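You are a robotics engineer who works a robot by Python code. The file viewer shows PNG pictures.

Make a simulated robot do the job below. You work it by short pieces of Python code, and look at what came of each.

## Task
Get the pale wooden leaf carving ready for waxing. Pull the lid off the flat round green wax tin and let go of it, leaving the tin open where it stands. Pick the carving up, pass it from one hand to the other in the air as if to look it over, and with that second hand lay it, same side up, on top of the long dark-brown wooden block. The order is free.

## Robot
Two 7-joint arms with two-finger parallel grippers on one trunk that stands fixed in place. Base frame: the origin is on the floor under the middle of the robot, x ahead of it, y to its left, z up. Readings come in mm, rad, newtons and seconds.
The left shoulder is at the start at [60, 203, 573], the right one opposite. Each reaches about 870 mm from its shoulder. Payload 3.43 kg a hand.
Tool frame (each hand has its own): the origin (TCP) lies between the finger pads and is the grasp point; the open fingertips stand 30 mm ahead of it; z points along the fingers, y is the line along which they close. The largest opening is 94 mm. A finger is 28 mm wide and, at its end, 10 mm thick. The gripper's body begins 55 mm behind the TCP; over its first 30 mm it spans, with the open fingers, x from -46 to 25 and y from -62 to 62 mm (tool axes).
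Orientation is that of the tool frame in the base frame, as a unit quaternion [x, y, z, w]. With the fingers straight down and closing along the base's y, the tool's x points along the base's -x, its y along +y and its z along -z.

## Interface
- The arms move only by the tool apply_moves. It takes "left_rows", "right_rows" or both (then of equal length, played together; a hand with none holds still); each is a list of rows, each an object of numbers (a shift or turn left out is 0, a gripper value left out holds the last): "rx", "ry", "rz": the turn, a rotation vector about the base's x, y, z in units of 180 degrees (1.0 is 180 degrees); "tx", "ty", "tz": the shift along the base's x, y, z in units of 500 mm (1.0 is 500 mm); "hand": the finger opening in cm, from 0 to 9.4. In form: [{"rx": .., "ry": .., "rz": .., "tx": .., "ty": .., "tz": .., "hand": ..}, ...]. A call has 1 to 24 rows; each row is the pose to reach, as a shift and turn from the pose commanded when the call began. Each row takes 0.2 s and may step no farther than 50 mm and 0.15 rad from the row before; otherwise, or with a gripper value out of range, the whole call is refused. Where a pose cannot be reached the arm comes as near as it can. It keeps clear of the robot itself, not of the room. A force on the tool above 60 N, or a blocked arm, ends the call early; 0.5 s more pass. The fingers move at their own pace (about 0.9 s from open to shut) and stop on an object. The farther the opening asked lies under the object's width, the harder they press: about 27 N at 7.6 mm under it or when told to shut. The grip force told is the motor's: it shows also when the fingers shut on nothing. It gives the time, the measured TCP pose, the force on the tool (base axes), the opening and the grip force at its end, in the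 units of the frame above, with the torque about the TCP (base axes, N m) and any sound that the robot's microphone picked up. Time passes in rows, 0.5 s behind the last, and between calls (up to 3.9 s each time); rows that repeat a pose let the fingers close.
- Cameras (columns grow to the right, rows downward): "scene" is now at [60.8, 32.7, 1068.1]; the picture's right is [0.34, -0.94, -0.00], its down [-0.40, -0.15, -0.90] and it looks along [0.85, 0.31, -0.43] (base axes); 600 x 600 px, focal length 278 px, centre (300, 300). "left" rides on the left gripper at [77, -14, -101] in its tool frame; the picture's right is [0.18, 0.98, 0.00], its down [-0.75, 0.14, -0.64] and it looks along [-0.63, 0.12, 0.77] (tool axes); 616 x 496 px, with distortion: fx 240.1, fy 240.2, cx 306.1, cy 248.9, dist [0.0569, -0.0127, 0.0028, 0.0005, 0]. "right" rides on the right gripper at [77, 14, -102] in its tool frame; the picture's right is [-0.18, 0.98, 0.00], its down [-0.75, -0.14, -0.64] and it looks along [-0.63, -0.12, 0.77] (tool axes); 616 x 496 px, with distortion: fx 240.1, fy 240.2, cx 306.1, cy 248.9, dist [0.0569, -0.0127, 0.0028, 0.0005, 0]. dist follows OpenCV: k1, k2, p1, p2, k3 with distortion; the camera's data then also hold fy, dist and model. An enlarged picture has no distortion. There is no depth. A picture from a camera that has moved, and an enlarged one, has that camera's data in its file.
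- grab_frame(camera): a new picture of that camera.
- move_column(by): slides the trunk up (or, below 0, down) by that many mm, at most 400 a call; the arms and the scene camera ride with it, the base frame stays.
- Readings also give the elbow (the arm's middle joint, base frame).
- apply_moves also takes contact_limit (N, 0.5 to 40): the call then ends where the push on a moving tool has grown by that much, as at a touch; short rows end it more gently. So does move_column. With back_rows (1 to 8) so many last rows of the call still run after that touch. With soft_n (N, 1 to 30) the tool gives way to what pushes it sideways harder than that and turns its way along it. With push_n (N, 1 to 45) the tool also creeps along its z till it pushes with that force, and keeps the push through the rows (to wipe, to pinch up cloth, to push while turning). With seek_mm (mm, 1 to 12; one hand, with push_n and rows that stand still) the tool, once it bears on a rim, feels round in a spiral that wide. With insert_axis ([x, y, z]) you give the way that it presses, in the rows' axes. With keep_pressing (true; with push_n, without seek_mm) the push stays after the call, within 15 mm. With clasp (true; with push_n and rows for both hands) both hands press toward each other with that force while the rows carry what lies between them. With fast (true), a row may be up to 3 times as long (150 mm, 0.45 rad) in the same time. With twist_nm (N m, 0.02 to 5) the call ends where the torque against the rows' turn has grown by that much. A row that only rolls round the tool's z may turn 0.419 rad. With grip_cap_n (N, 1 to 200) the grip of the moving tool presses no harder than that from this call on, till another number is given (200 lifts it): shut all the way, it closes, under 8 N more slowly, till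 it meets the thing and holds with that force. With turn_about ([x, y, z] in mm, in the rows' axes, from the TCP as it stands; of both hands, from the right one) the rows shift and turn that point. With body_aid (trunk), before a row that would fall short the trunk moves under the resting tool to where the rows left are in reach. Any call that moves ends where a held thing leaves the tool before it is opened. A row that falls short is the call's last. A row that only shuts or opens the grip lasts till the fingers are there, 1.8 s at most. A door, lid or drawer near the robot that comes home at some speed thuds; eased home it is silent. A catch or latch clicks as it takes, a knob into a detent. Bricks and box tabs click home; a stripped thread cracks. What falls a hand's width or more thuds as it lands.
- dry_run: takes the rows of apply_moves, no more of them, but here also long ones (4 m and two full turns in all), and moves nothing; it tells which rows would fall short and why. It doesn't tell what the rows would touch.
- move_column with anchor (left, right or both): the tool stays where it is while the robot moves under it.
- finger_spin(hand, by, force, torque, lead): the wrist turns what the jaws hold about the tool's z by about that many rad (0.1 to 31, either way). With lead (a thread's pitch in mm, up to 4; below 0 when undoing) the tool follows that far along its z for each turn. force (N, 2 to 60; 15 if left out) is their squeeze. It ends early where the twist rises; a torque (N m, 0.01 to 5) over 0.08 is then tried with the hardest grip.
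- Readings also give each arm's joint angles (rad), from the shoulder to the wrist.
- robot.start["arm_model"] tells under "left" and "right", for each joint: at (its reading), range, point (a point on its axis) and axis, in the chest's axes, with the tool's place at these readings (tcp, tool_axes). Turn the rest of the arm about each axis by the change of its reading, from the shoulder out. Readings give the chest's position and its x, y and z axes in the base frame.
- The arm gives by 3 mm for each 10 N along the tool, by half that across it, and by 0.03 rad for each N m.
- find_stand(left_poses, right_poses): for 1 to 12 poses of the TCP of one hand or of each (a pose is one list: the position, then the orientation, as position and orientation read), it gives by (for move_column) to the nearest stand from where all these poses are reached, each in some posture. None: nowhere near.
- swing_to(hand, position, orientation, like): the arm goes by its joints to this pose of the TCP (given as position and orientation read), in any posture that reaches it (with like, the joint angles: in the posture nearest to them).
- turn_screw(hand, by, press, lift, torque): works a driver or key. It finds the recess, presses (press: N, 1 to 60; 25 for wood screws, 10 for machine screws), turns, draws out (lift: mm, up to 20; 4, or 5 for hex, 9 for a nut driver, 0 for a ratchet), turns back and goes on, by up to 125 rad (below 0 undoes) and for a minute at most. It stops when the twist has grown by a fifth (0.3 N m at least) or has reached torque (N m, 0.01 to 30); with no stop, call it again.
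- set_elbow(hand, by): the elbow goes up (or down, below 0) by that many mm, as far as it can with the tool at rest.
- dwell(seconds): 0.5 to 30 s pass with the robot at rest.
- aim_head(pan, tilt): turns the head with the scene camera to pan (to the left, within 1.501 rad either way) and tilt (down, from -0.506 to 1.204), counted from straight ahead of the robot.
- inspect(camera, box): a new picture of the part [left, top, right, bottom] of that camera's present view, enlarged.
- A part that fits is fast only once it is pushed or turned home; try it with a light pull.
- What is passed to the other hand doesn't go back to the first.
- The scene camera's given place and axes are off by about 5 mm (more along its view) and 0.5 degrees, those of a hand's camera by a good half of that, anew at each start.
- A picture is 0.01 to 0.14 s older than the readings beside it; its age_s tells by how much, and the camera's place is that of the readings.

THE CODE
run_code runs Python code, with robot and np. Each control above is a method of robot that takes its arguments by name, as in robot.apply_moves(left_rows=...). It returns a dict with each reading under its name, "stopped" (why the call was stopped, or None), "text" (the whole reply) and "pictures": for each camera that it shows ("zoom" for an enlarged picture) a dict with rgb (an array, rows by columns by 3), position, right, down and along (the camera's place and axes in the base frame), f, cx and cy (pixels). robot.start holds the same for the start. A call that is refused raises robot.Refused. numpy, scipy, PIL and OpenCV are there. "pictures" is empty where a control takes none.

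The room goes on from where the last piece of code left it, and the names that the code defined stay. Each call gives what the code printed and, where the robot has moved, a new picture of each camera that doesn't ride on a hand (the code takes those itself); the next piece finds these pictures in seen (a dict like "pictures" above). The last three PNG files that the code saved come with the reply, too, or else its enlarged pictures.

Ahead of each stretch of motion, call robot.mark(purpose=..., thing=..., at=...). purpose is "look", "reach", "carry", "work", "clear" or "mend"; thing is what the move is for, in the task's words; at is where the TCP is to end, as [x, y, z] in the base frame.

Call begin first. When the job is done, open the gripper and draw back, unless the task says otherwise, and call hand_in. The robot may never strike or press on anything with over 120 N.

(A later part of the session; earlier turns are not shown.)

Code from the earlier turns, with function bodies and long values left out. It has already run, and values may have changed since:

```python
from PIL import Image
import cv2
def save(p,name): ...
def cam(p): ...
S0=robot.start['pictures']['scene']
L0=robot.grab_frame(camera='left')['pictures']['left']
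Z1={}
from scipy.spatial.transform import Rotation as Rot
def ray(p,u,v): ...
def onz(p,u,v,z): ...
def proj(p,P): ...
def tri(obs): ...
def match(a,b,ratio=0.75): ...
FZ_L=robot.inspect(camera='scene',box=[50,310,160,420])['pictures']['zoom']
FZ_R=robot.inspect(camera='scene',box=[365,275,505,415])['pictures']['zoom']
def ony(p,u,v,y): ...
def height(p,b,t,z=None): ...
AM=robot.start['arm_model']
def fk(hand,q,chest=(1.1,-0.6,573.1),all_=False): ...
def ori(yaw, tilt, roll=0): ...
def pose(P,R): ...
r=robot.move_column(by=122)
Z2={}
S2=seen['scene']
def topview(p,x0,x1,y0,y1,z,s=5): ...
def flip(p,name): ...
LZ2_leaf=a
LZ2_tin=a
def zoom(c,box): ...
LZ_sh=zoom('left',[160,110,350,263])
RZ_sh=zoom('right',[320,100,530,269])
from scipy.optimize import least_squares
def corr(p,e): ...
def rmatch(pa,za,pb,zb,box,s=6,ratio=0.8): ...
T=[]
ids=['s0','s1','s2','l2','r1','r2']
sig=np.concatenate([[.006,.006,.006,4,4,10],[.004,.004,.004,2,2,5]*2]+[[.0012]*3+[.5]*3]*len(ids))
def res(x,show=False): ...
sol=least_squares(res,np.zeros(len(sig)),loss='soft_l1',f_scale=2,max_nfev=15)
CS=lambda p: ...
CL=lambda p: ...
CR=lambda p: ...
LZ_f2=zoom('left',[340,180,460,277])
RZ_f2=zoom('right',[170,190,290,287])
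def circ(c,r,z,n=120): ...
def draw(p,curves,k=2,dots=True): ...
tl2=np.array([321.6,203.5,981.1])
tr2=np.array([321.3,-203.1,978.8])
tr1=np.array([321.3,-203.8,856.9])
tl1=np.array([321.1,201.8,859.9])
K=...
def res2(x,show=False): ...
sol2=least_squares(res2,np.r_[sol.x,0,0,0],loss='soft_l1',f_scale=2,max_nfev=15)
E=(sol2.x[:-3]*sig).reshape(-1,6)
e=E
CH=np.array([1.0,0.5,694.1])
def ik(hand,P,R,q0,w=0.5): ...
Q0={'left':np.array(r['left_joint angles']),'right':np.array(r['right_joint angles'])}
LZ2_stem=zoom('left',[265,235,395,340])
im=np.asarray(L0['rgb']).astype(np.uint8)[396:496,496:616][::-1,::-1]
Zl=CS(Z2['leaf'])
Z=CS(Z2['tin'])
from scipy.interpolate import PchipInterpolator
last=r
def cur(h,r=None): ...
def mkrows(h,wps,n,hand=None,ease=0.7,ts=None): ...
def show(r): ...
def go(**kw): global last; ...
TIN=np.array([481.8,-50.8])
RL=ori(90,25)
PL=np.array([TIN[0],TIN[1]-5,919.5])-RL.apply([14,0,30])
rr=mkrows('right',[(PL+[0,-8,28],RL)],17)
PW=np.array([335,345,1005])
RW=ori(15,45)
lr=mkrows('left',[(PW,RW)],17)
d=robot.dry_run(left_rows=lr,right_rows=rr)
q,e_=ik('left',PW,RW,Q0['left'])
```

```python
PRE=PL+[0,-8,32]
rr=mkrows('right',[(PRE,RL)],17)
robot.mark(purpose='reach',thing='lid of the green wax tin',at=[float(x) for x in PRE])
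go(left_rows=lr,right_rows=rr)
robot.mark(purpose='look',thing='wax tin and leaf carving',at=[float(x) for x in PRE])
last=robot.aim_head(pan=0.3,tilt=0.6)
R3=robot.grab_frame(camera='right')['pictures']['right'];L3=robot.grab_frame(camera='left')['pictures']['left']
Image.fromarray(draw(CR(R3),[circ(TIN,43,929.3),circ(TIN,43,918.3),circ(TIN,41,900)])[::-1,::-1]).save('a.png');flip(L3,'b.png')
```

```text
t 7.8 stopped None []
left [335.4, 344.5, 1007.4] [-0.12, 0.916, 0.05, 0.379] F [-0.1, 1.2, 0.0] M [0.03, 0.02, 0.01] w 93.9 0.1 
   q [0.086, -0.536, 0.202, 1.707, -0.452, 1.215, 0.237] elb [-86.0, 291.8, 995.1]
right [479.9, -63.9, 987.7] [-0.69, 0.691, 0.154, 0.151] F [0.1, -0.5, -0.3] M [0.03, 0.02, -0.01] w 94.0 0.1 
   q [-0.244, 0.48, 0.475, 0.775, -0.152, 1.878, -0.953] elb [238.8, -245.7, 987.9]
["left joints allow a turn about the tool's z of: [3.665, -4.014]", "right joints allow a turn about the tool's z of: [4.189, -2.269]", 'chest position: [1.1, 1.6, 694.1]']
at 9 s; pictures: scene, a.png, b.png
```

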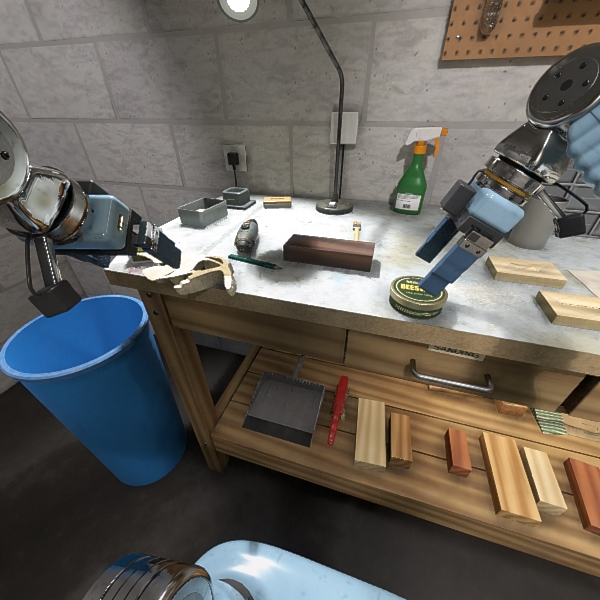

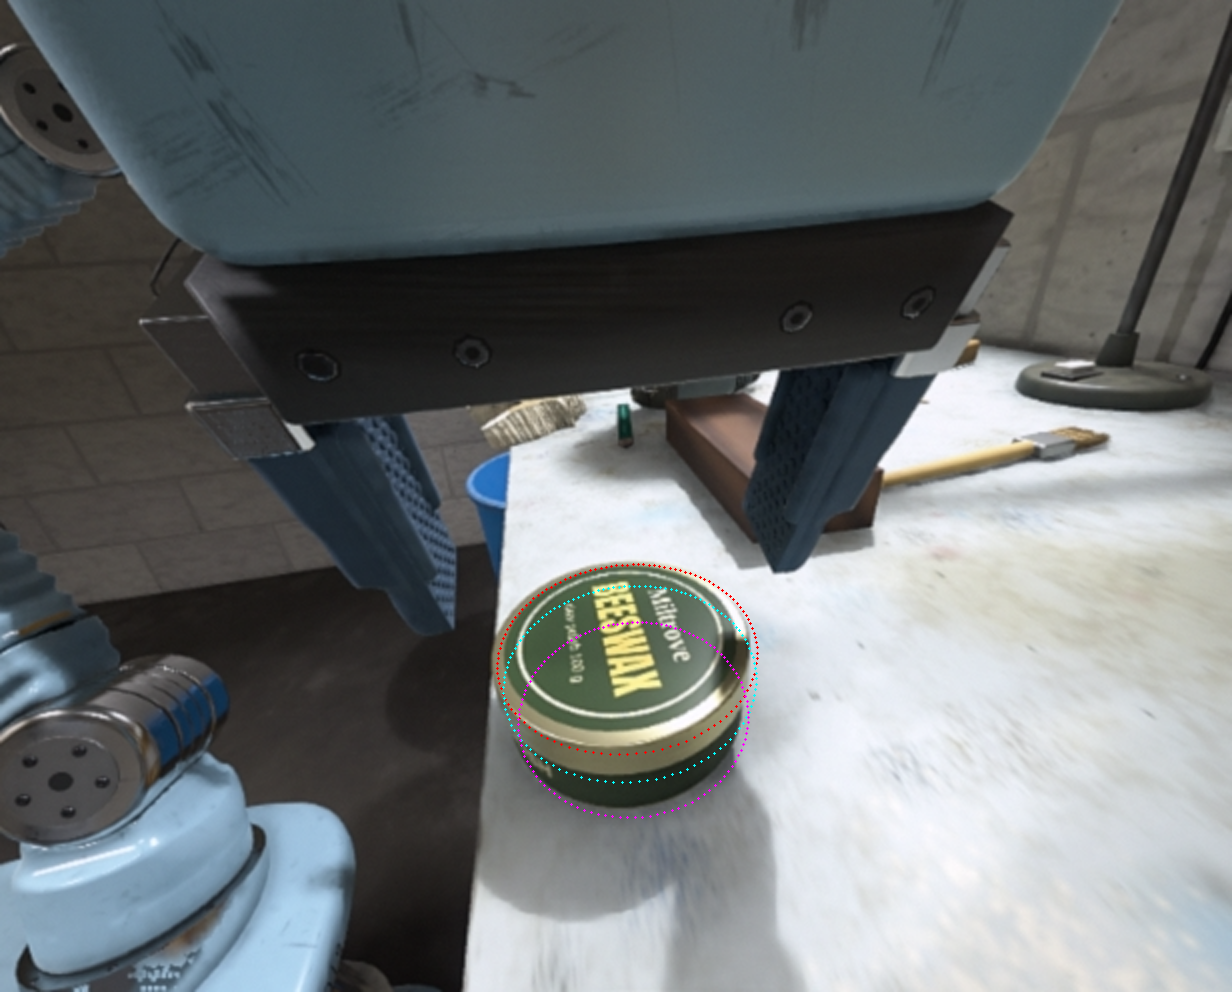

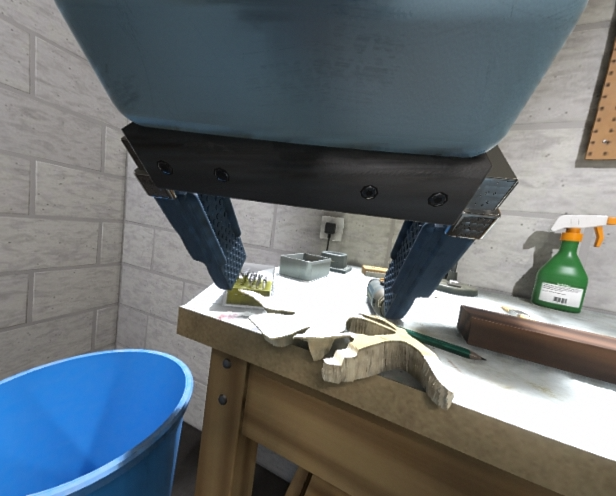

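```python
S3=seen['scene'];r3=last
RZ3=zoom('right',[205,70,395,223]);SZ3=zoom('scene',[375,225,475,325])
SZ3_leaf=zoom('scene',[135,220,245,330]);LZ3_leaf=zoom('left',[150,60,400,261])
box=(420,550,-115,10)
ms=rmatch(CS(Z2['tin']),929.3,CR(RZ3),929.3,box);print(len(ms))
print(np.mean([np.r_[tri([(CS(Z2['tin']),*a),(CR(RZ3),*b)])[0],onz(CR(RZ3),*b,929.3)-onz(CS(Z2['tin']),*a,929.3)] for a,b in ms],0))
for a,b in ms[::max(1,len(ms)//8)]: T.append([(Z2['tin'],0,'s2',*a),(RZ3,2,'r3',*b)])
ms=rmatch(CS(SZ3),929.3,CR(RZ3),929.3,box);print(len(ms))
for a,b in ms[::max(1,len(ms)//6)]: T.append([(SZ3,0,'s3',*a),(RZ3,2,'r3',*b)])
ms=rmatch(CL(LZ2_tin),929.3,CR(RZ3),929.3,box);print(len(ms))
for a,b in ms[::max(1,len(ms)//6)]: T.append([(LZ2_tin,1,'l2',*a),(RZ3,2,'r3',*b)])
Image.fromarray(np.hstack([draw(CR(RZ3),[circ(TIN,43,929.3),circ(TIN,43,918.3),circ(TIN,41,900)],1)[::-1,::-1],np.asarray(SZ3['rgb'])[600-RZ3['rgb'].shape[0]:]]).astype(np.uint8)).save('a.png')
Image.fromarray(draw(SZ3_leaf,[],2)).save('b.png');Image.fromarray(draw(LZ3_leaf,[],2)[::-1,::-1]).save('c.png')
print(LZ3_leaf['rgb'].shape,RZ3['rgb'].shape)
```

```text
156
[479.662 -47.28  931.291  -2.084   3.241   0.   ]
121
181
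(500, 616, 3) (500, 616, 3)
at 9 s; pictures: a.png, b.png, c.png
```

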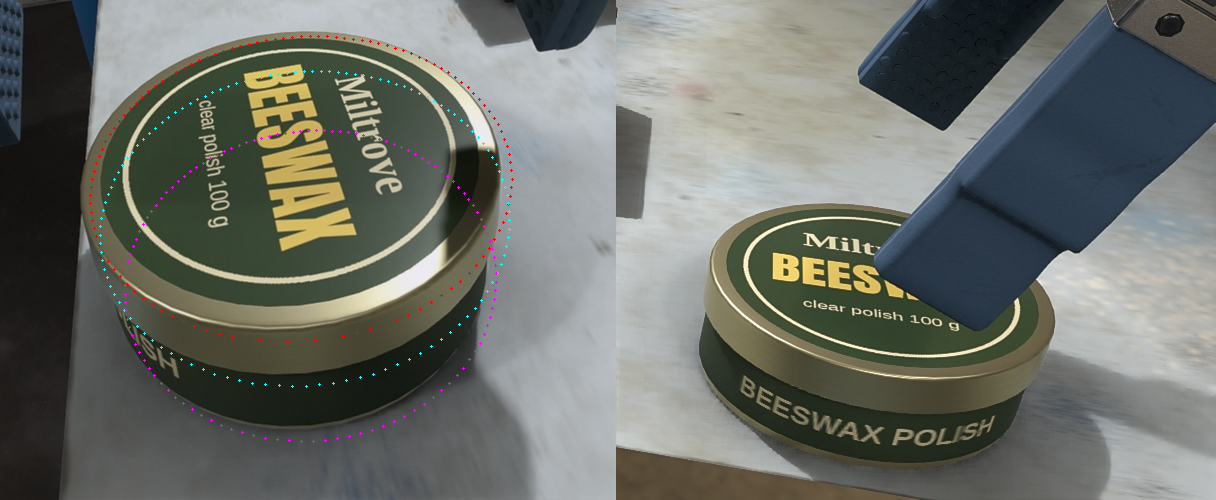

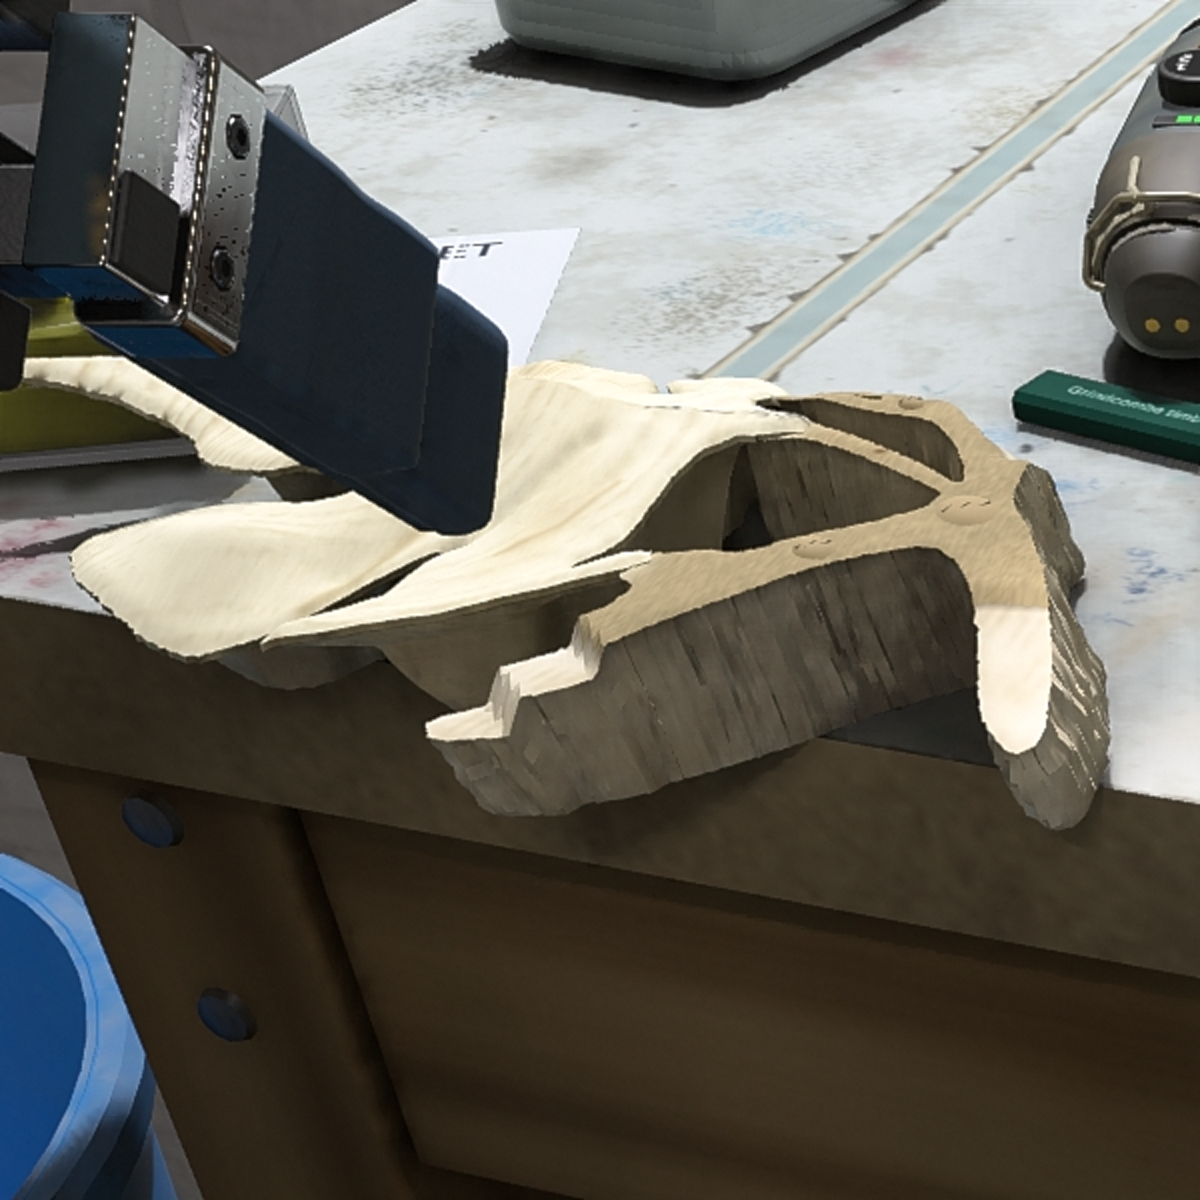

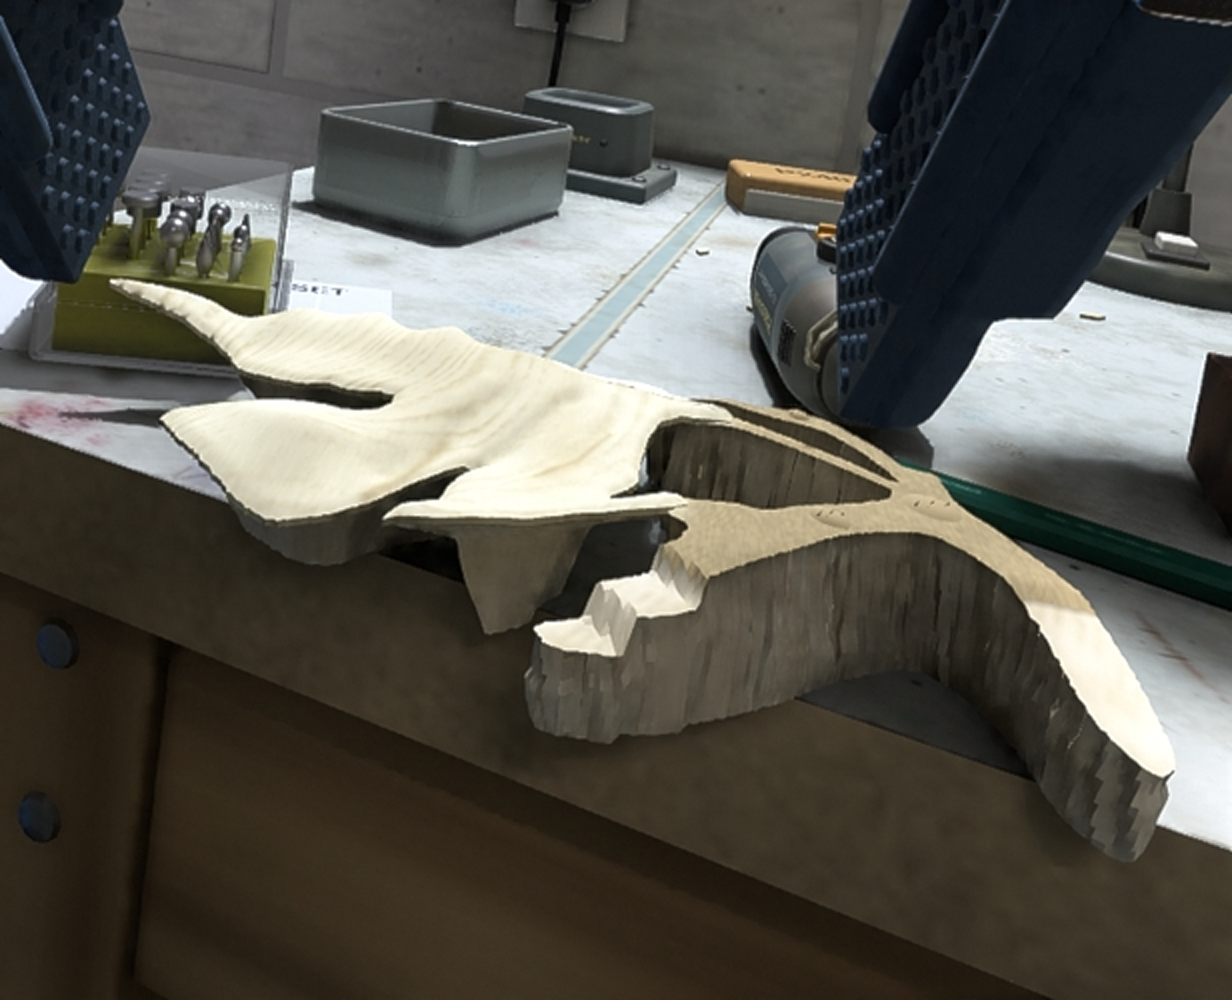

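```python
ids=['s0','s1','s2','l2','r1','r2','r3','s3']
sig=np.concatenate([[.006,.006,.006,4,4,10],[.004,.004,.004,2,2,5]*2]+[[.0012]*3+[.5]*3]*len(ids))
x0=np.r_[sol2.x[:-3],np.zeros(12),sol2.x[-3:]]
P3,Rr3=cur('right')
K2=[((858-616,180),(-13.5,-47.3,30)),((945-616,231),(13.5,-47.3,30))]
def res3(x):
    e=(x[:-3]*sig).reshape(-1,6)
    return np.r_[res2(x),np.concatenate([0.3*(proj(corr(SZ3,e[0]+e[3+7]),P3+Rr3.apply(t))[0]-uv) for uv,t in K2])]
sol3=least_squares(res3,x0,loss='soft_l1',f_scale=2,max_nfev=12)
E=(sol3.x[:-3]*sig).reshape(-1,6);print(E,sol3.x[-3:],res3(sol3.x)[-4:]/.3)
for t in T[-20::3]:
    print([q[2] for q in t],tri([(corr(p,E[c]+E[3+ids.index(i)]),u,v) for p,c,i,u,v in t]))
# white ring fit
def ringfit(p,z,c0):
    s=6;box=(c0[0]-50,c0[0]+50,c0[1]-50,c0[1]+50);A=topview(p,*box,z,s).astype(float).sum(2);pts=[]
    for a in np.linspace(0,2*np.pi,90,endpoint=False):
        rs=np.arange(31,37.5,.1);X=c0[0]+rs*np.cos(a);Y=c0[1]+rs*np.sin(a)
        v=A[((box[1]-X)*s).round().astype(int),((box[3]-Y)*s).round().astype(int)];k=np.argmax(np.convolve(v,np.ones(7),'same'));pts.append((X[k],Y[k]))
    pts=np.array(pts);f=least_squares(lambda x:np.hypot(*(pts-x[:2]).T)-x[2],[*c0,34],loss='soft_l1',f_scale=.2);return f.x,np.median(np.abs(f.fun))
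for z in (929,930,931): print(z,ringfit(CR(RZ3),z,(480.5,-48.5)),ringfit(CS(Z2['tin']),z,(481,-49)))
```

```text
[[-0.008 -0.001  0.007 10.113 -0.924  9.254]
 [-0.006  0.003  0.001  0.065  1.097 -5.317]
 [ 0.    -0.003 -0.    -2.073 -3.204 -0.108]
 [-0.     0.001 -0.     0.137  0.102 -0.16 ]
 [-0.    -0.    -0.    -0.223 -0.002  0.22 ]
 [ 0.    -0.001  0.001  0.129 -0.213 -0.025]
 [-0.     0.     0.     0.004  0.066 -0.047]
 [-0.     0.001  0.     0.341  0.206 -0.928]
 [ 0.    -0.001 -0.001  0.075 -0.195  0.99 ]
 [-0.    -0.001  0.    -0.597 -0.169 -0.024]
 [-0.     0.     0.     0.052  0.095 -0.01 ]] [ 0.152  0.799 -0.005] [ 1.65   2.007 -1.118 -0.475]
['s2', 'r3'] (array([465.844, -41.421, 930.928]), [0.018381290348721217, 0.018381290348698377])
['s2', 'r3'] (array([465.036, -54.419, 930.757]), [0.06839784319209333, 0.06839784319209324])
['s3', 'r3'] (array([487.17 , -24.699, 930.765]), [0.009734294262089792, 0.00973429426212438])
['s3', 'r3'] (array([500.569, -40.472, 930.605]), [0.038983166841144605, 0.03898316684088839])
['s3', 'r3'] (array([465.644, -68.37 , 930.545]), [0.006945283336604198, 0.006945283336729331])
['l2', 'r3'] (array([464.708, -39.006, 930.61 ]), [0.12252926579720055, 0.12252926579731183])
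['l2', 'r3'] (array([476.227, -53.953, 930.651]), [0.0057789083837539714, 0.005778908383736103])
929 (array([480.457, -47.794,  34.559]), np.float64(0.044545301492942)) (array([483.336, -50.703,  34.112]), np.float64(0.03689059376589299))
930 (array([480.351, -48.957,  34.272]), np.float64(0.04801347255962085)) (array([481.757, -50.594,  33.965]), np.float64(0.03856569108313579))
931 (array([480.216, -50.066,  33.957]), np.float64(0.04881470377378605)) (array([480.208, -50.505,  33.826]), np.float64(0.07002275397035618))
at 9 s; pictures: none, as the robot has not moved
```

```python
TIN=np.array([480.5,-50.0]);ZT=901
PL=np.array([TIN[0],TIN[1]-5,920.5])-RL.apply([14,0,30])
robot.mark(purpose='reach',thing='lid of the green wax tin',at=[float(x) for x in PL])
r=go(right_rows=mkrows('right',[(PL,RL)],6),contact_limit=6)
if not r['stopped']:
    r=go(right_rows=[dict(hand=7.6)])
R4=zoom('right',[170,110,450,335]);SZ4=zoom('scene',[375,235,475,335])
flip(R4,'a.png');save(SZ4,'b.png')
```

```text
t 11.0 stopped None []
left [333.7, 344.8, 1008.2] [-0.12, 0.916, 0.05, 0.379] F [0.6, -1.0, -0.2] M [0.0, 0.0, 0.02] w 93.9 0.0 
   q [0.084, -0.538, 0.201, 1.707, -0.45, 1.216, 0.237] elb [-86.0, 291.8, 995.1]
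right [480.8, -54.6, 951.9] [-0.69, 0.691, 0.154, 0.151] F [0.7, 0.1, 0.2] M [-0.02, 0.01, 0.0] w 94.0 0.1 
   q [-0.183, 0.415, 0.476, 1.002, -0.117, 1.717, -0.97] elb [219.3, -257.4, 996.1]
["right joints allow a turn about the tool's z of: [4.189, -2.269]", 'chest position: [1.1, 1.6, 694.1]']
t 11.6 stopped None []
left [333.8, 344.9, 1008.2] [-0.12, 0.916, 0.05, 0.379] F [-0.7, -0.1, 0.8] M [-0.01, -0.01, -0.02] w 93.9 0.1 
   q [0.084, -0.538, 0.201, 1.707, -0.45, 1.216, 0.237] elb [-86.0, 291.8, 995.1]
right [480.6, -54.6, 952.4] [0.69, -0.69, -0.152, -0.155] F [-0.4, 0.1, 0.0] M [0.03, 0.03, 0.03] w 85.2 25.2 
   q [-0.182, 0.41, 0.476, 1.009, -0.117, 1.709, -0.972] elb [222.2, -265.0, 995.5]
["right joints allow a turn about the tool's z of: [4.189, -2.269]", 'chest position: [1.1, 1.6, 694.1]']
at 12 s; pictures: scene, a.png, b.png
```

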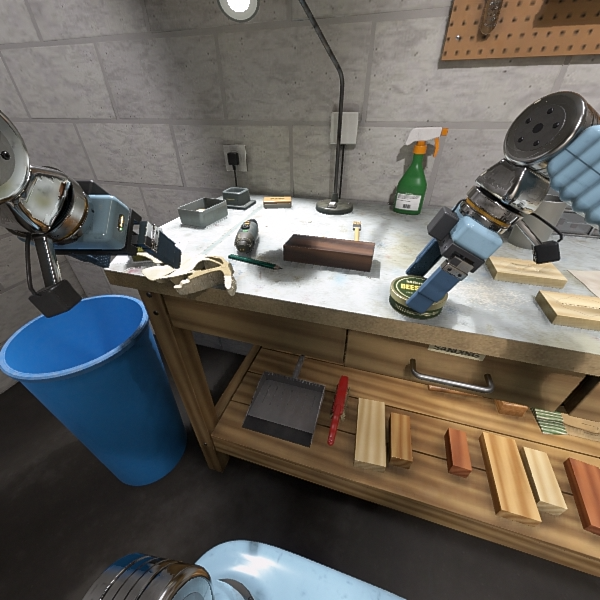

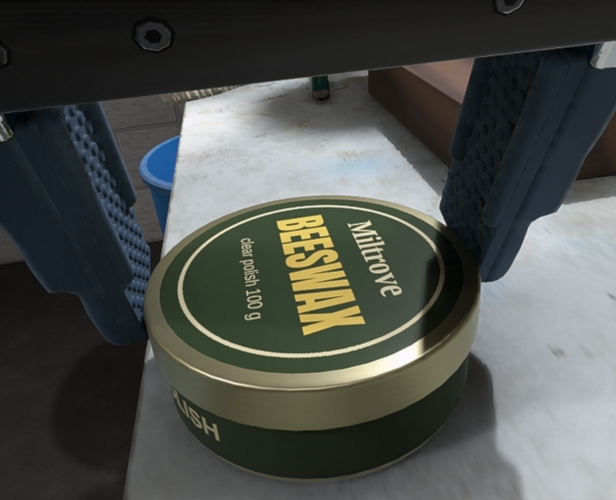

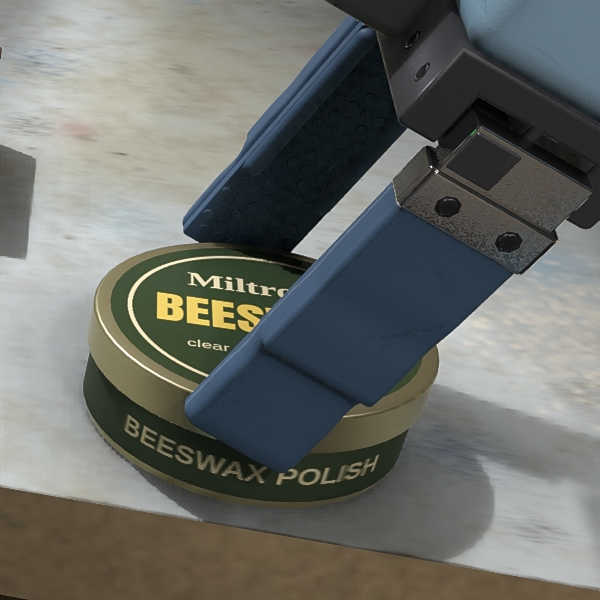

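```python
robot.mark(purpose='work',thing='lid of the green wax tin',at=[float(x) for x in PL+[0,0,12]])
r=go(right_rows=[dict(tz=z/500) for z in (1,3,5.5,8,10.5,12)])
R5=zoom('right',[170,90,450,315]);SZ5=zoom('scene',[375,235,475,335])
flip(R5,'a.png');save(SZ5,'b.png')
```

```text
t 13.1 stopped None []
left [333.8, 344.9, 1008.2] [-0.12, 0.916, 0.05, 0.379] F [0.0, 0.5, 0.4] M [0.0, -0.03, 0.0] w 93.9 0.0 
   q [0.084, -0.539, 0.201, 1.707, -0.45, 1.216, 0.237] elb [-86.0, 291.8, 995.1]
right [480.6, -54.0, 964.7] [-0.69, 0.69, 0.151, 0.155] F [-0.1, 0.7, -1.4] M [-0.03, -0.01, 0.01] w 85.1 25.3 
   q [-0.206, 0.435, 0.476, 0.934, -0.131, 1.758, -0.962] elb [226.3, -257.1, 993.1]
["right joints allow a turn about the tool's z of: [4.189, -2.269]", 'chest position: [1.1, 1.6, 694.1]']
at 13 s; pictures: scene, a.png, b.png
```

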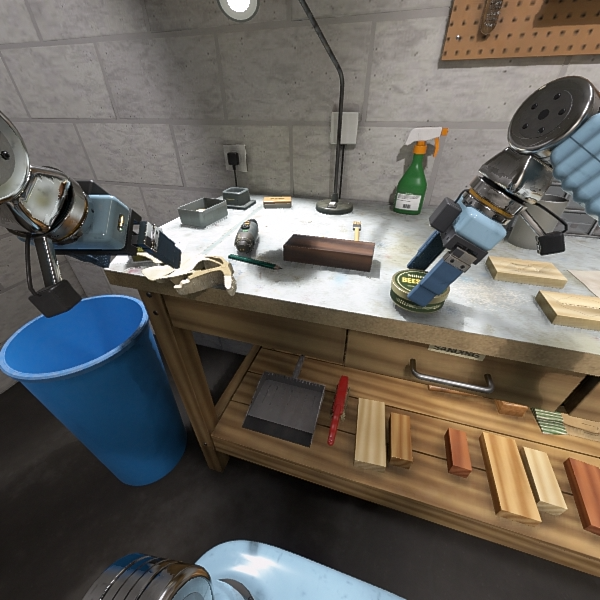

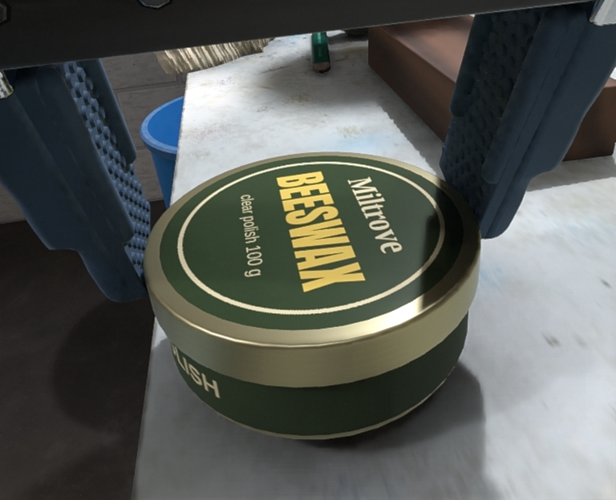

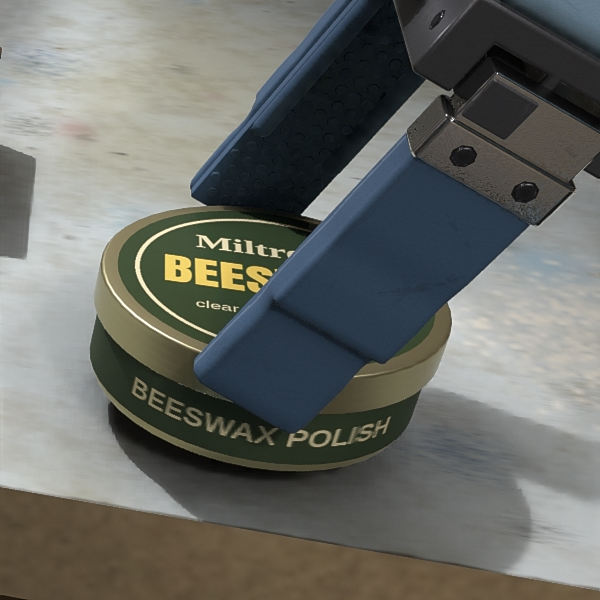

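```python
r5=last
def edgefit(p,pts,c,z0,r0,free='z'):
    def f(x):
        z,r=(x[0],r0) if free=='z' else (x[0],x[1])
        return [np.hypot(*(onz(p,*uv,z)[:2]-c))-r for uv in pts]
    s=least_squares(f,[z0] if free=='z' else [z0,r0]);return s.x,np.round(s.fun,2)
for z in (942,943,944): print(z,ringfit(CR(R5),z,TIN),ringfit(CS(SZ5),z,TIN))
fl=lambda u,v:(616-u,500-v)
c=np.array([480.6,-49.6])
print('skirt R',edgefit(CR(R5),[fl(300,387),fl(200,365),fl(420,358)],c,932,43))
print('skirt S',edgefit(CS(SZ5),[(150,362),(400,398),(350,401)],c,932,43))
print('bottom S',edgefit(CS(SZ5),[(280,471),(150,436),(380,456),(90,365)],c,913,41,'zr'))
def onplane(p,u,v,P,n):
    o,d=ray(p,u,v);return o+d*((P-o)@n)/(d@n)
Pc,Rc=cur('right')
for uv,y in [((190,190),-42.6),((358,0),-42.6),((303,216),-42.6),((410,92),-42.6),((195,366),45),((293,433),50),((402,136),45),((385,362),58),((530,222),58)]:
    print(uv,Rc.inv().apply(onplane(CS(SZ5),*uv,Pc+Rc.apply([0,y,0]),Rc.apply([0,1,0]))-Pc))
RH=ori(-20,88);UP=8
PH=np.array([c[0],c[1],932+UP-1.3])-RH.apply([-14,0,23]);print(PH)
wps=[((340,130,965),ori(-10,75)),(PH-RH.apply([0,0,80]),RH),(PH,RH)]
lr=mkrows('left',wps,22,ts=[.42,.74,1])
print(robot.dry_run(left_rows=lr)['text'])
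def poses(h,rows):
    P0,R0=cur(h);return [(P0+500*np.array([w.get(k,0) for k in('tx','ty','tz')]),Rot.from_rotvec(np.pi*np.array([w.get(k,0) for k in('rx','ry','rz')]))*R0) for w in rows]
q=np.array(last['left_joint angles'])
for P,R in poses('left',lr):
    q,e_=ik('left',P,R,q);print(P.round(),q.round(2),round(e_,1),fk('left',q,CH,True)[2][3].round(),(P+R.apply([14,-47,30])).round(),(P+R.apply([14,47,30])).round())
```

```text
942 (array([481.074, -49.176,  34.016]), np.float64(0.05426361061405771)) (array([481.854, -49.362,  33.548]), np.float64(0.710726557617825))
943 (array([480.91 , -50.707,  33.588]), np.float64(0.03712315272611022)) (array([480.575, -49.183,  33.461]), np.float64(0.37632714527584454))
944 (array([480.727, -52.131,  33.192]), np.float64(0.05119294701919941)) (array([478.933, -49.229,  33.551]), np.float64(0.16324436221078287))
skirt R (array([930.914]), array([-0.29, -0.1 ,  0.44]))
skirt S (array([934.357]), array([ 0.84,  1.05, -1.63]))
bottom S (array([912.163,  40.715]), array([-0.57,  0.59,  0.05, -0.08]))
(190, 190) [-14.462 -42.6    28.302]
(358, 0) [-13.236 -42.6   -38.083]
(303, 216) [ 14.951 -42.6    18.516]
(410, 92) [ 13.517 -42.6   -24.779]
(195, 366) [-12.329  45.     30.088]
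(293, 433) [14.929 50.    30.027]
(402, 136) [-13.726  45.    -41.684]
(385, 362) [14.279 58.    -0.843]
(530, 222) [ 14.198  58.    -43.67 ]
[458.541 -41.571 925.511]
every row is in reach
[ 334.  335. 1006.] [ 0.07 -0.56  0.21  1.74 -0.45  1.18  0.24] 0.0 [-90. 293. 993.] [357. 292. 976.] [335. 384. 976.]
[ 334.  321. 1004.] [ 0.05 -0.58  0.22  1.79 -0.44  1.13  0.25] 0.0 [-98. 293. 988.] [357. 278. 974.] [337. 370. 973.]
[ 334.  304. 1001.] [ 0.03 -0.61  0.23  1.85 -0.43  1.07  0.27] 0.0 [-108.  294.  983.] [356. 259. 972.] [341. 352. 970.]
[334. 283. 997.] [ 0.01 -0.64  0.25  1.92 -0.43  0.99  0.28] 0.0 [-118.  295.  976.] [356. 238. 969.] [345. 331. 967.]
[335. 260. 992.] [-0.02 -0.67  0.28  1.99 -0.43  0.9   0.3 ] 0.0 [-127.  296.  970.] [356. 213. 966.] [350. 307. 964.]
[335. 234. 987.] [-0.03 -0.7   0.31  2.06 -0.43  0.8   0.33] 0.0 [-135.  297.  964.] [356. 187. 962.] [355. 281. 960.]
[336. 207. 982.] [-0.04 -0.72  0.35  2.13 -0.43  0.69  0.37] 0.0 [-141.  296.  960.] [356. 159. 957.] [360. 253. 956.]
[337. 179. 976.] [-0.04 -0.73  0.4   2.2  -0.44  0.58  0.41] 0.0 [-145.  292.  958.] [356. 130. 953.] [365. 223. 952.]
[339. 150. 970.] [-0.01 -0.74  0.47  2.26 -0.45  0.46  0.46] 0.0 [-148.  283.  958.] [356. 100. 948.] [370. 193. 947.]
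[341. 121. 963.] [ 0.05 -0.75  0.56  2.31 -0.45  0.34  0.51] 0.0 [-151.  268.  961.] [357.  70. 942.] [375. 162. 942.]
[345.  88. 955.] [ 0.15 -0.76  0.68  2.36 -0.44  0.2   0.57] 0.0 [-151.  243.  965.] [361.  37. 935.] [382. 128. 936.]
[353.  55. 946.] [ 0.28 -0.78  0.81  2.4  -0.41  0.04  0.61] 0.0 [-147.  210.  971.] [367.   3. 928.] [392.  93. 928.]
[362.  25. 938.] [ 0.42 -0.8   0.95  2.41 -0.35 -0.11  0.64] 0.0 [-140.  176.  975.] [375. -29. 921.] [404.  61. 921.]
[372.   1. 931.] [ 0.54 -0.82  1.07  2.41 -0.31 -0.21  0.66] 0.0 [-130.  147.  978.] [384. -53. 916.] [416.  36. 916.]
[383. -14. 928.] [ 0.62 -0.83  1.15  2.39 -0.28 -0.26  0.67] 0.0 [-119.  128.  980.] [394. -68. 913.] [427.  20. 913.]
[394. -22. 927.] [ 0.68 -0.83  1.2   2.36 -0.26 -0.28  0.68] 0.0 [-108.  116.  984.] [406. -77. 912.] [438.  12. 912.]
[407. -30. 927.] [ 0.75 -0.83  1.25  2.33 -0.25 -0.3   0.68] 0.0 [-95. 105. 987.] [418. -84. 912.] [451.   5. 912.]
[420. -35. 926.] [ 0.81 -0.82  1.29  2.3  -0.25 -0.31  0.68] 0.0 [-82.  97. 991.] [431. -89. 911.] [464.  -1. 911.]
[432. -39. 926.] [ 0.87 -0.81  1.33  2.27 -0.25 -0.33  0.68] 0.0 [-70.  90. 994.] [444. -93. 911.] [476.  -4. 911.]
[443. -41. 926.] [ 0.92 -0.81  1.36  2.25 -0.25 -0.34  0.68] 0.0 [-59.  85. 997.] [455. -95. 911.] [487.  -6. 911.]
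[452. -41. 926.] [ 0.96 -0.8   1.38  2.23 -0.25 -0.35  0.68] 0.0 [-50.  82. 999.] [464. -96. 910.] [496.  -7. 910.]
[459. -42. 926.] [ 0.98 -0.79  1.4   2.22 -0.25 -0.36  0.68] 0.0 [ -43.   81. 1001.] [470. -96. 910.] [502.  -7. 910.]
at 13 s; pictures: scene
```

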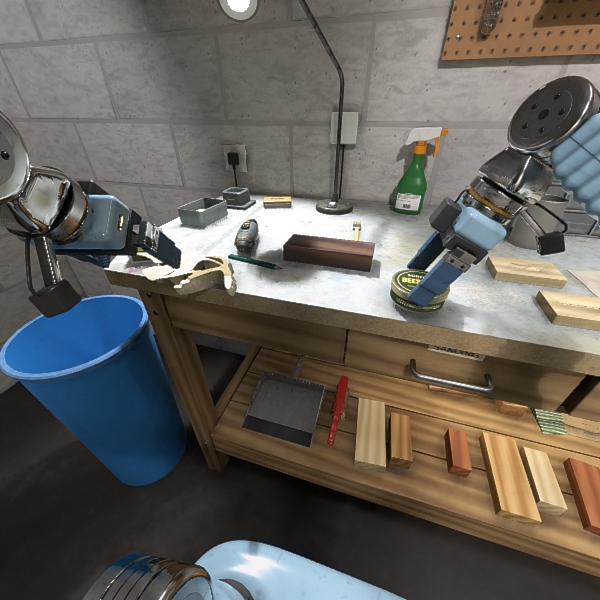

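```python
UP=6;c=np.array([480.8,-49.5])
PH=np.array([c[0],c[1],931+UP-1.2])-RH.apply([-14,0,23]);PH0=PH-RH.apply([0,0,62])
lr=mkrows('left',[((340,130,965),ori(-10,75)),(PH0,RH)],16,ts=[.55,1])
rr=mkrows('right',[(cur('right')[0]+[0,0,UP],cur('right')[1])],16)
for P,R in poses('left',lr)[-7:]: print(P.round(),(P+R.apply([14,-47,30])).round(),(P+R.apply([14,47,30])).round())
d=robot.dry_run(left_rows=lr,right_rows=rr);print(d['text'])
if 'every row' in d['text']:
    robot.mark(purpose='reach',thing='body of the green wax tin',at=[float(x) for x in PH])
    r=go(left_rows=lr,right_rows=rr)
    R6=robot.grab_frame(camera='right')['pictures']['right'];SZ6=zoom('scene',[350,230,470,350])
    flip(R6,'a.png');save(SZ6,'b.png');print(PH0,PH)
```

```text
[347.  89. 955.] [363.  37. 935.] [384. 129. 936.]
[356.  62. 948.] [371.  10. 930.] [395. 101. 931.]
[367.  39. 942.] [381. -14. 924.] [408.  76. 925.]
[378.  18. 936.] [391. -36. 919.] [420.  54. 920.]
[388.   1. 931.] [400. -53. 915.] [431.  36. 916.]
[395. -12. 927.] [407. -66. 912.] [439.  22. 912.]
[401. -20. 925.] [412. -75. 910.] [444.  14. 910.]
every row is in reach
t 17.3 stopped None []
left [398.8, -19.3, 925.2] [0.125, 0.71, -0.121, 0.683] F [-0.1, 0.2, -1.3] M [-0.02, 0.01, -0.01] w 93.9 0.1 
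   q [0.707, -0.826, 1.203, 2.365, -0.286, -0.302, 0.695] elb [-101.9, 112.0, 988.6]
right [481.0, -55.4, 971.3] [-0.69, 0.69, 0.152, 0.156] F [0.6, -0.2, -1.0] M [0.0, 0.01, 0.03] w 85.1 24.6 
   q [-0.222, 0.45, 0.476, 0.887, -0.138, 1.787, -0.956] elb [229.7, -252.8, 986.6]
["left joints allow a turn about the tool's z of: [0.349, -3.84]", "right joints allow a turn about the tool's z of: [4.189, -2.269]", 'chest position: [1.1, 1.0, 694.1]']
[400.516 -20.279 924.775] [458.741 -41.471 922.611]
at 17 s; pictures: scene, a.png, b.png
```

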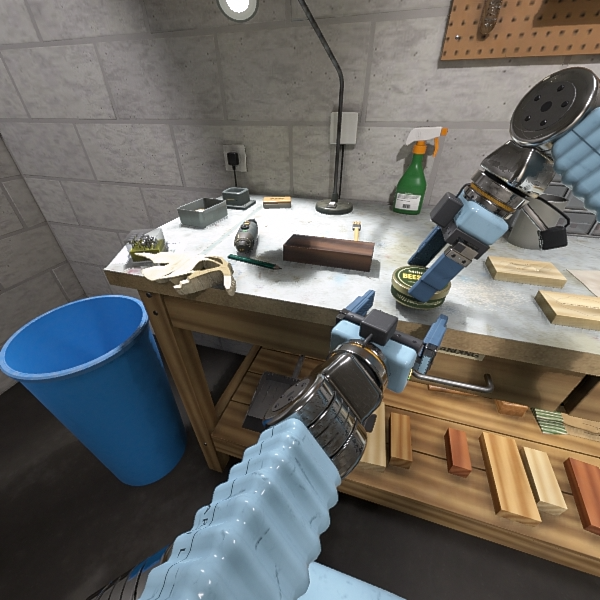

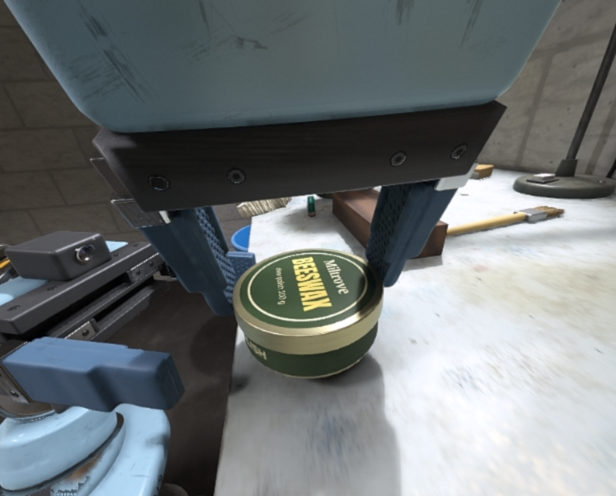

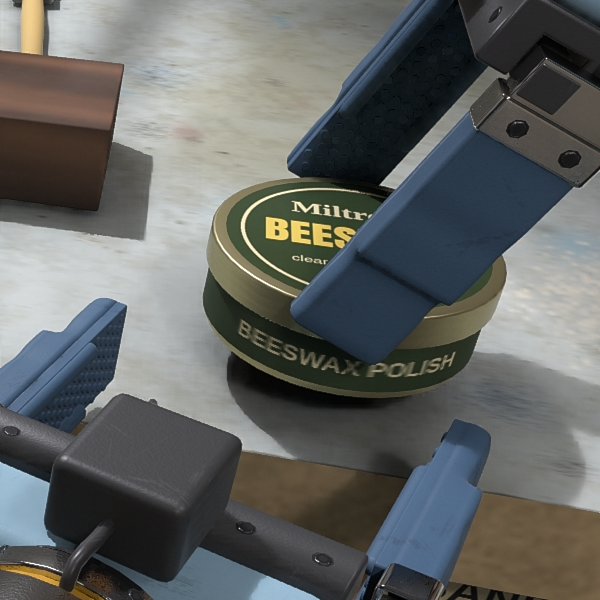

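```python
SZ6_leaf=zoom('scene',[130,220,240,330]);RZ6_leaf=zoom('right',[305,255,405,336])
r=go(left_rows=mkrows('left',[(PH,RH)],7),contact_limit=5)
R7=zoom('right',[215,70,435,247]);SZ7=zoom('scene',[370,235,470,335])
Pl,Rl=cur('left')
def fing(P,R,w,s,z0=-10):
    pts=[(-14,s*w,z0),(-14,s*w,30),(14,s*w,30),(14,s*w,z0),(14,s*(w+10),z0),(14,s*(w+10),30),(-14,s*(w+10),30),(-14,s*(w+10),z0)]
    return P+R.apply(pts)
dz=cur('right')[0][2]-964.7
cv=[circ(c,43,931+dz),circ(c,40.7,912.3+dz),fing(Pl,Rl,47,1),fing(Pl,Rl,47,-1)]
Image.fromarray(draw(CR(R7),cv,2,False)[::-1,::-1]).save('a.png');Image.fromarray(draw(CS(SZ7),cv,2,False)).save('b.png')
```

```text
t 20.8 stopped None []
left [460.4, -42.1, 921.0] [0.124, 0.707, -0.122, 0.685] F [-0.2, -0.2, 0.0] M [0.03, 0.01, 0.04] w 93.9 0.0 
   q [0.983, -0.737, 1.436, 2.231, -0.087, -0.372, 0.483] elb [-35.2, 95.1, 1010.0]
right [481.0, -55.5, 971.2] [-0.69, 0.69, 0.152, 0.156] F [0.3, -0.2, -1.8] M [-0.01, 0.0, 0.02] w 85.1 24.9 
   q [-0.222, 0.45, 0.476, 0.89, -0.138, 1.785, -0.956] elb [230.7, -251.7, 989.0]
["left joints allow a turn about the tool's z of: [0.0, -3.84]", 'chest position: [1.3, 0.9, 694.4]']
at 21 s; pictures: scene, a.png, b.png
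```

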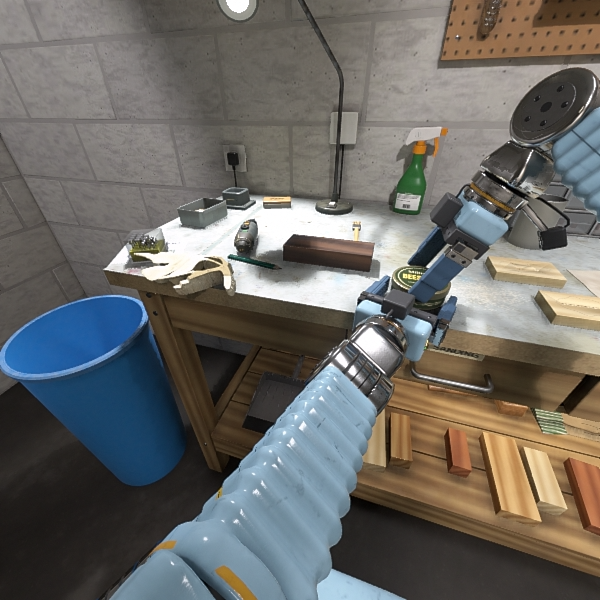

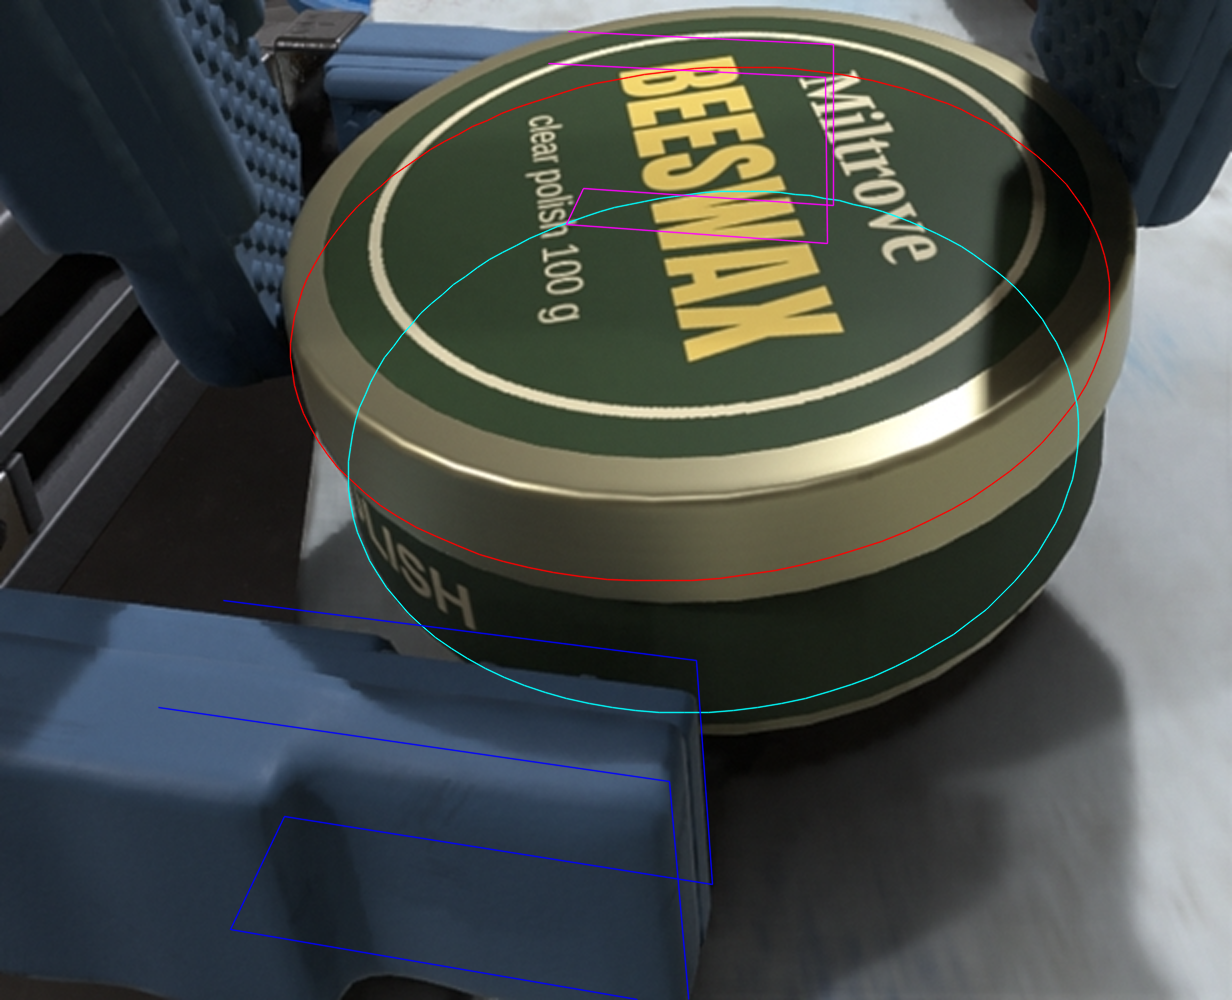

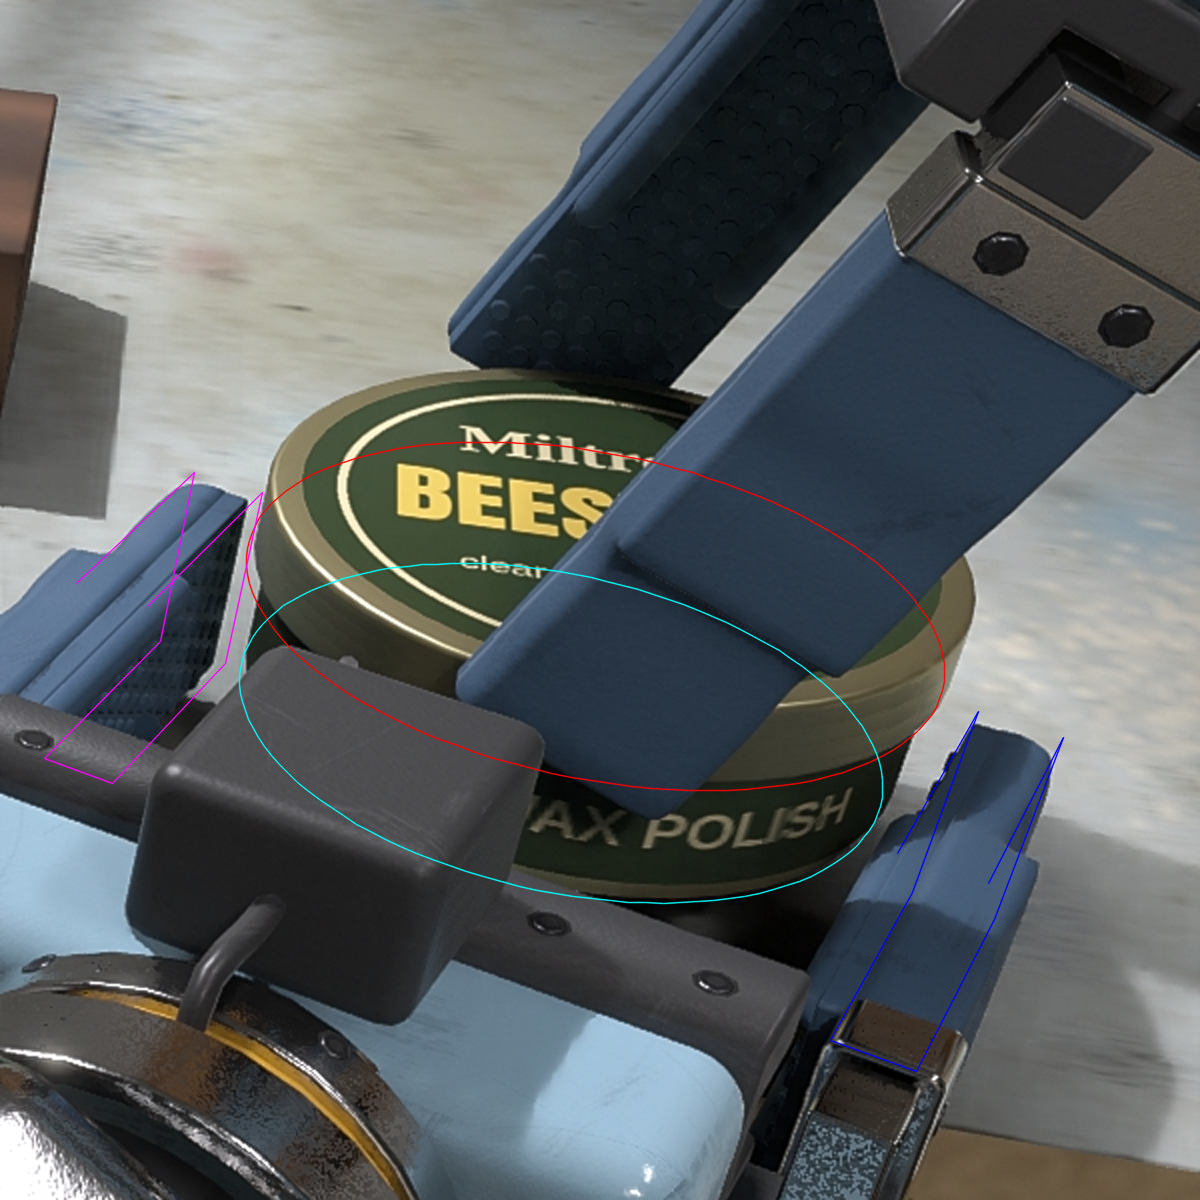

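```python
a=dict(tx=-0.4/500,ty=-1.0/500,tz=1.5/500,hand=7.2)
r=go(left_rows=[a,a,a])
R8=zoom('right',[215,70,435,247]);SZ8=zoom('scene',[370,235,470,335])
flip(R8,'a.png');save(SZ8,'b.png')
```

```text
t 21.5 stopped None []
left [459.0, -43.6, 921.4] [0.125, 0.707, -0.12, 0.685] F [1.7, 2.0, 0.0] M [0.02, -0.01, 0.02] w 81.1 23.4 
   q [0.981, -0.74, 1.436, 2.227, -0.086, -0.368, 0.483] elb [-36.2, 95.5, 1006.1]
right [480.6, -55.9, 971.8] [-0.69, 0.691, 0.152, 0.155] F [-1.3, -0.7, 1.0] M [-0.03, 0.13, -0.01] w 85.1 25.3 
   q [-0.223, 0.452, 0.476, 0.885, -0.138, 1.792, -0.955] elb [233.5, -252.7, 992.0]
["left joints allow a turn about the tool's z of: [0.0, -3.84]", 'chest position: [1.3, 0.9, 694.4]']
at 22 s; pictures: scene, a.png, b.png
```

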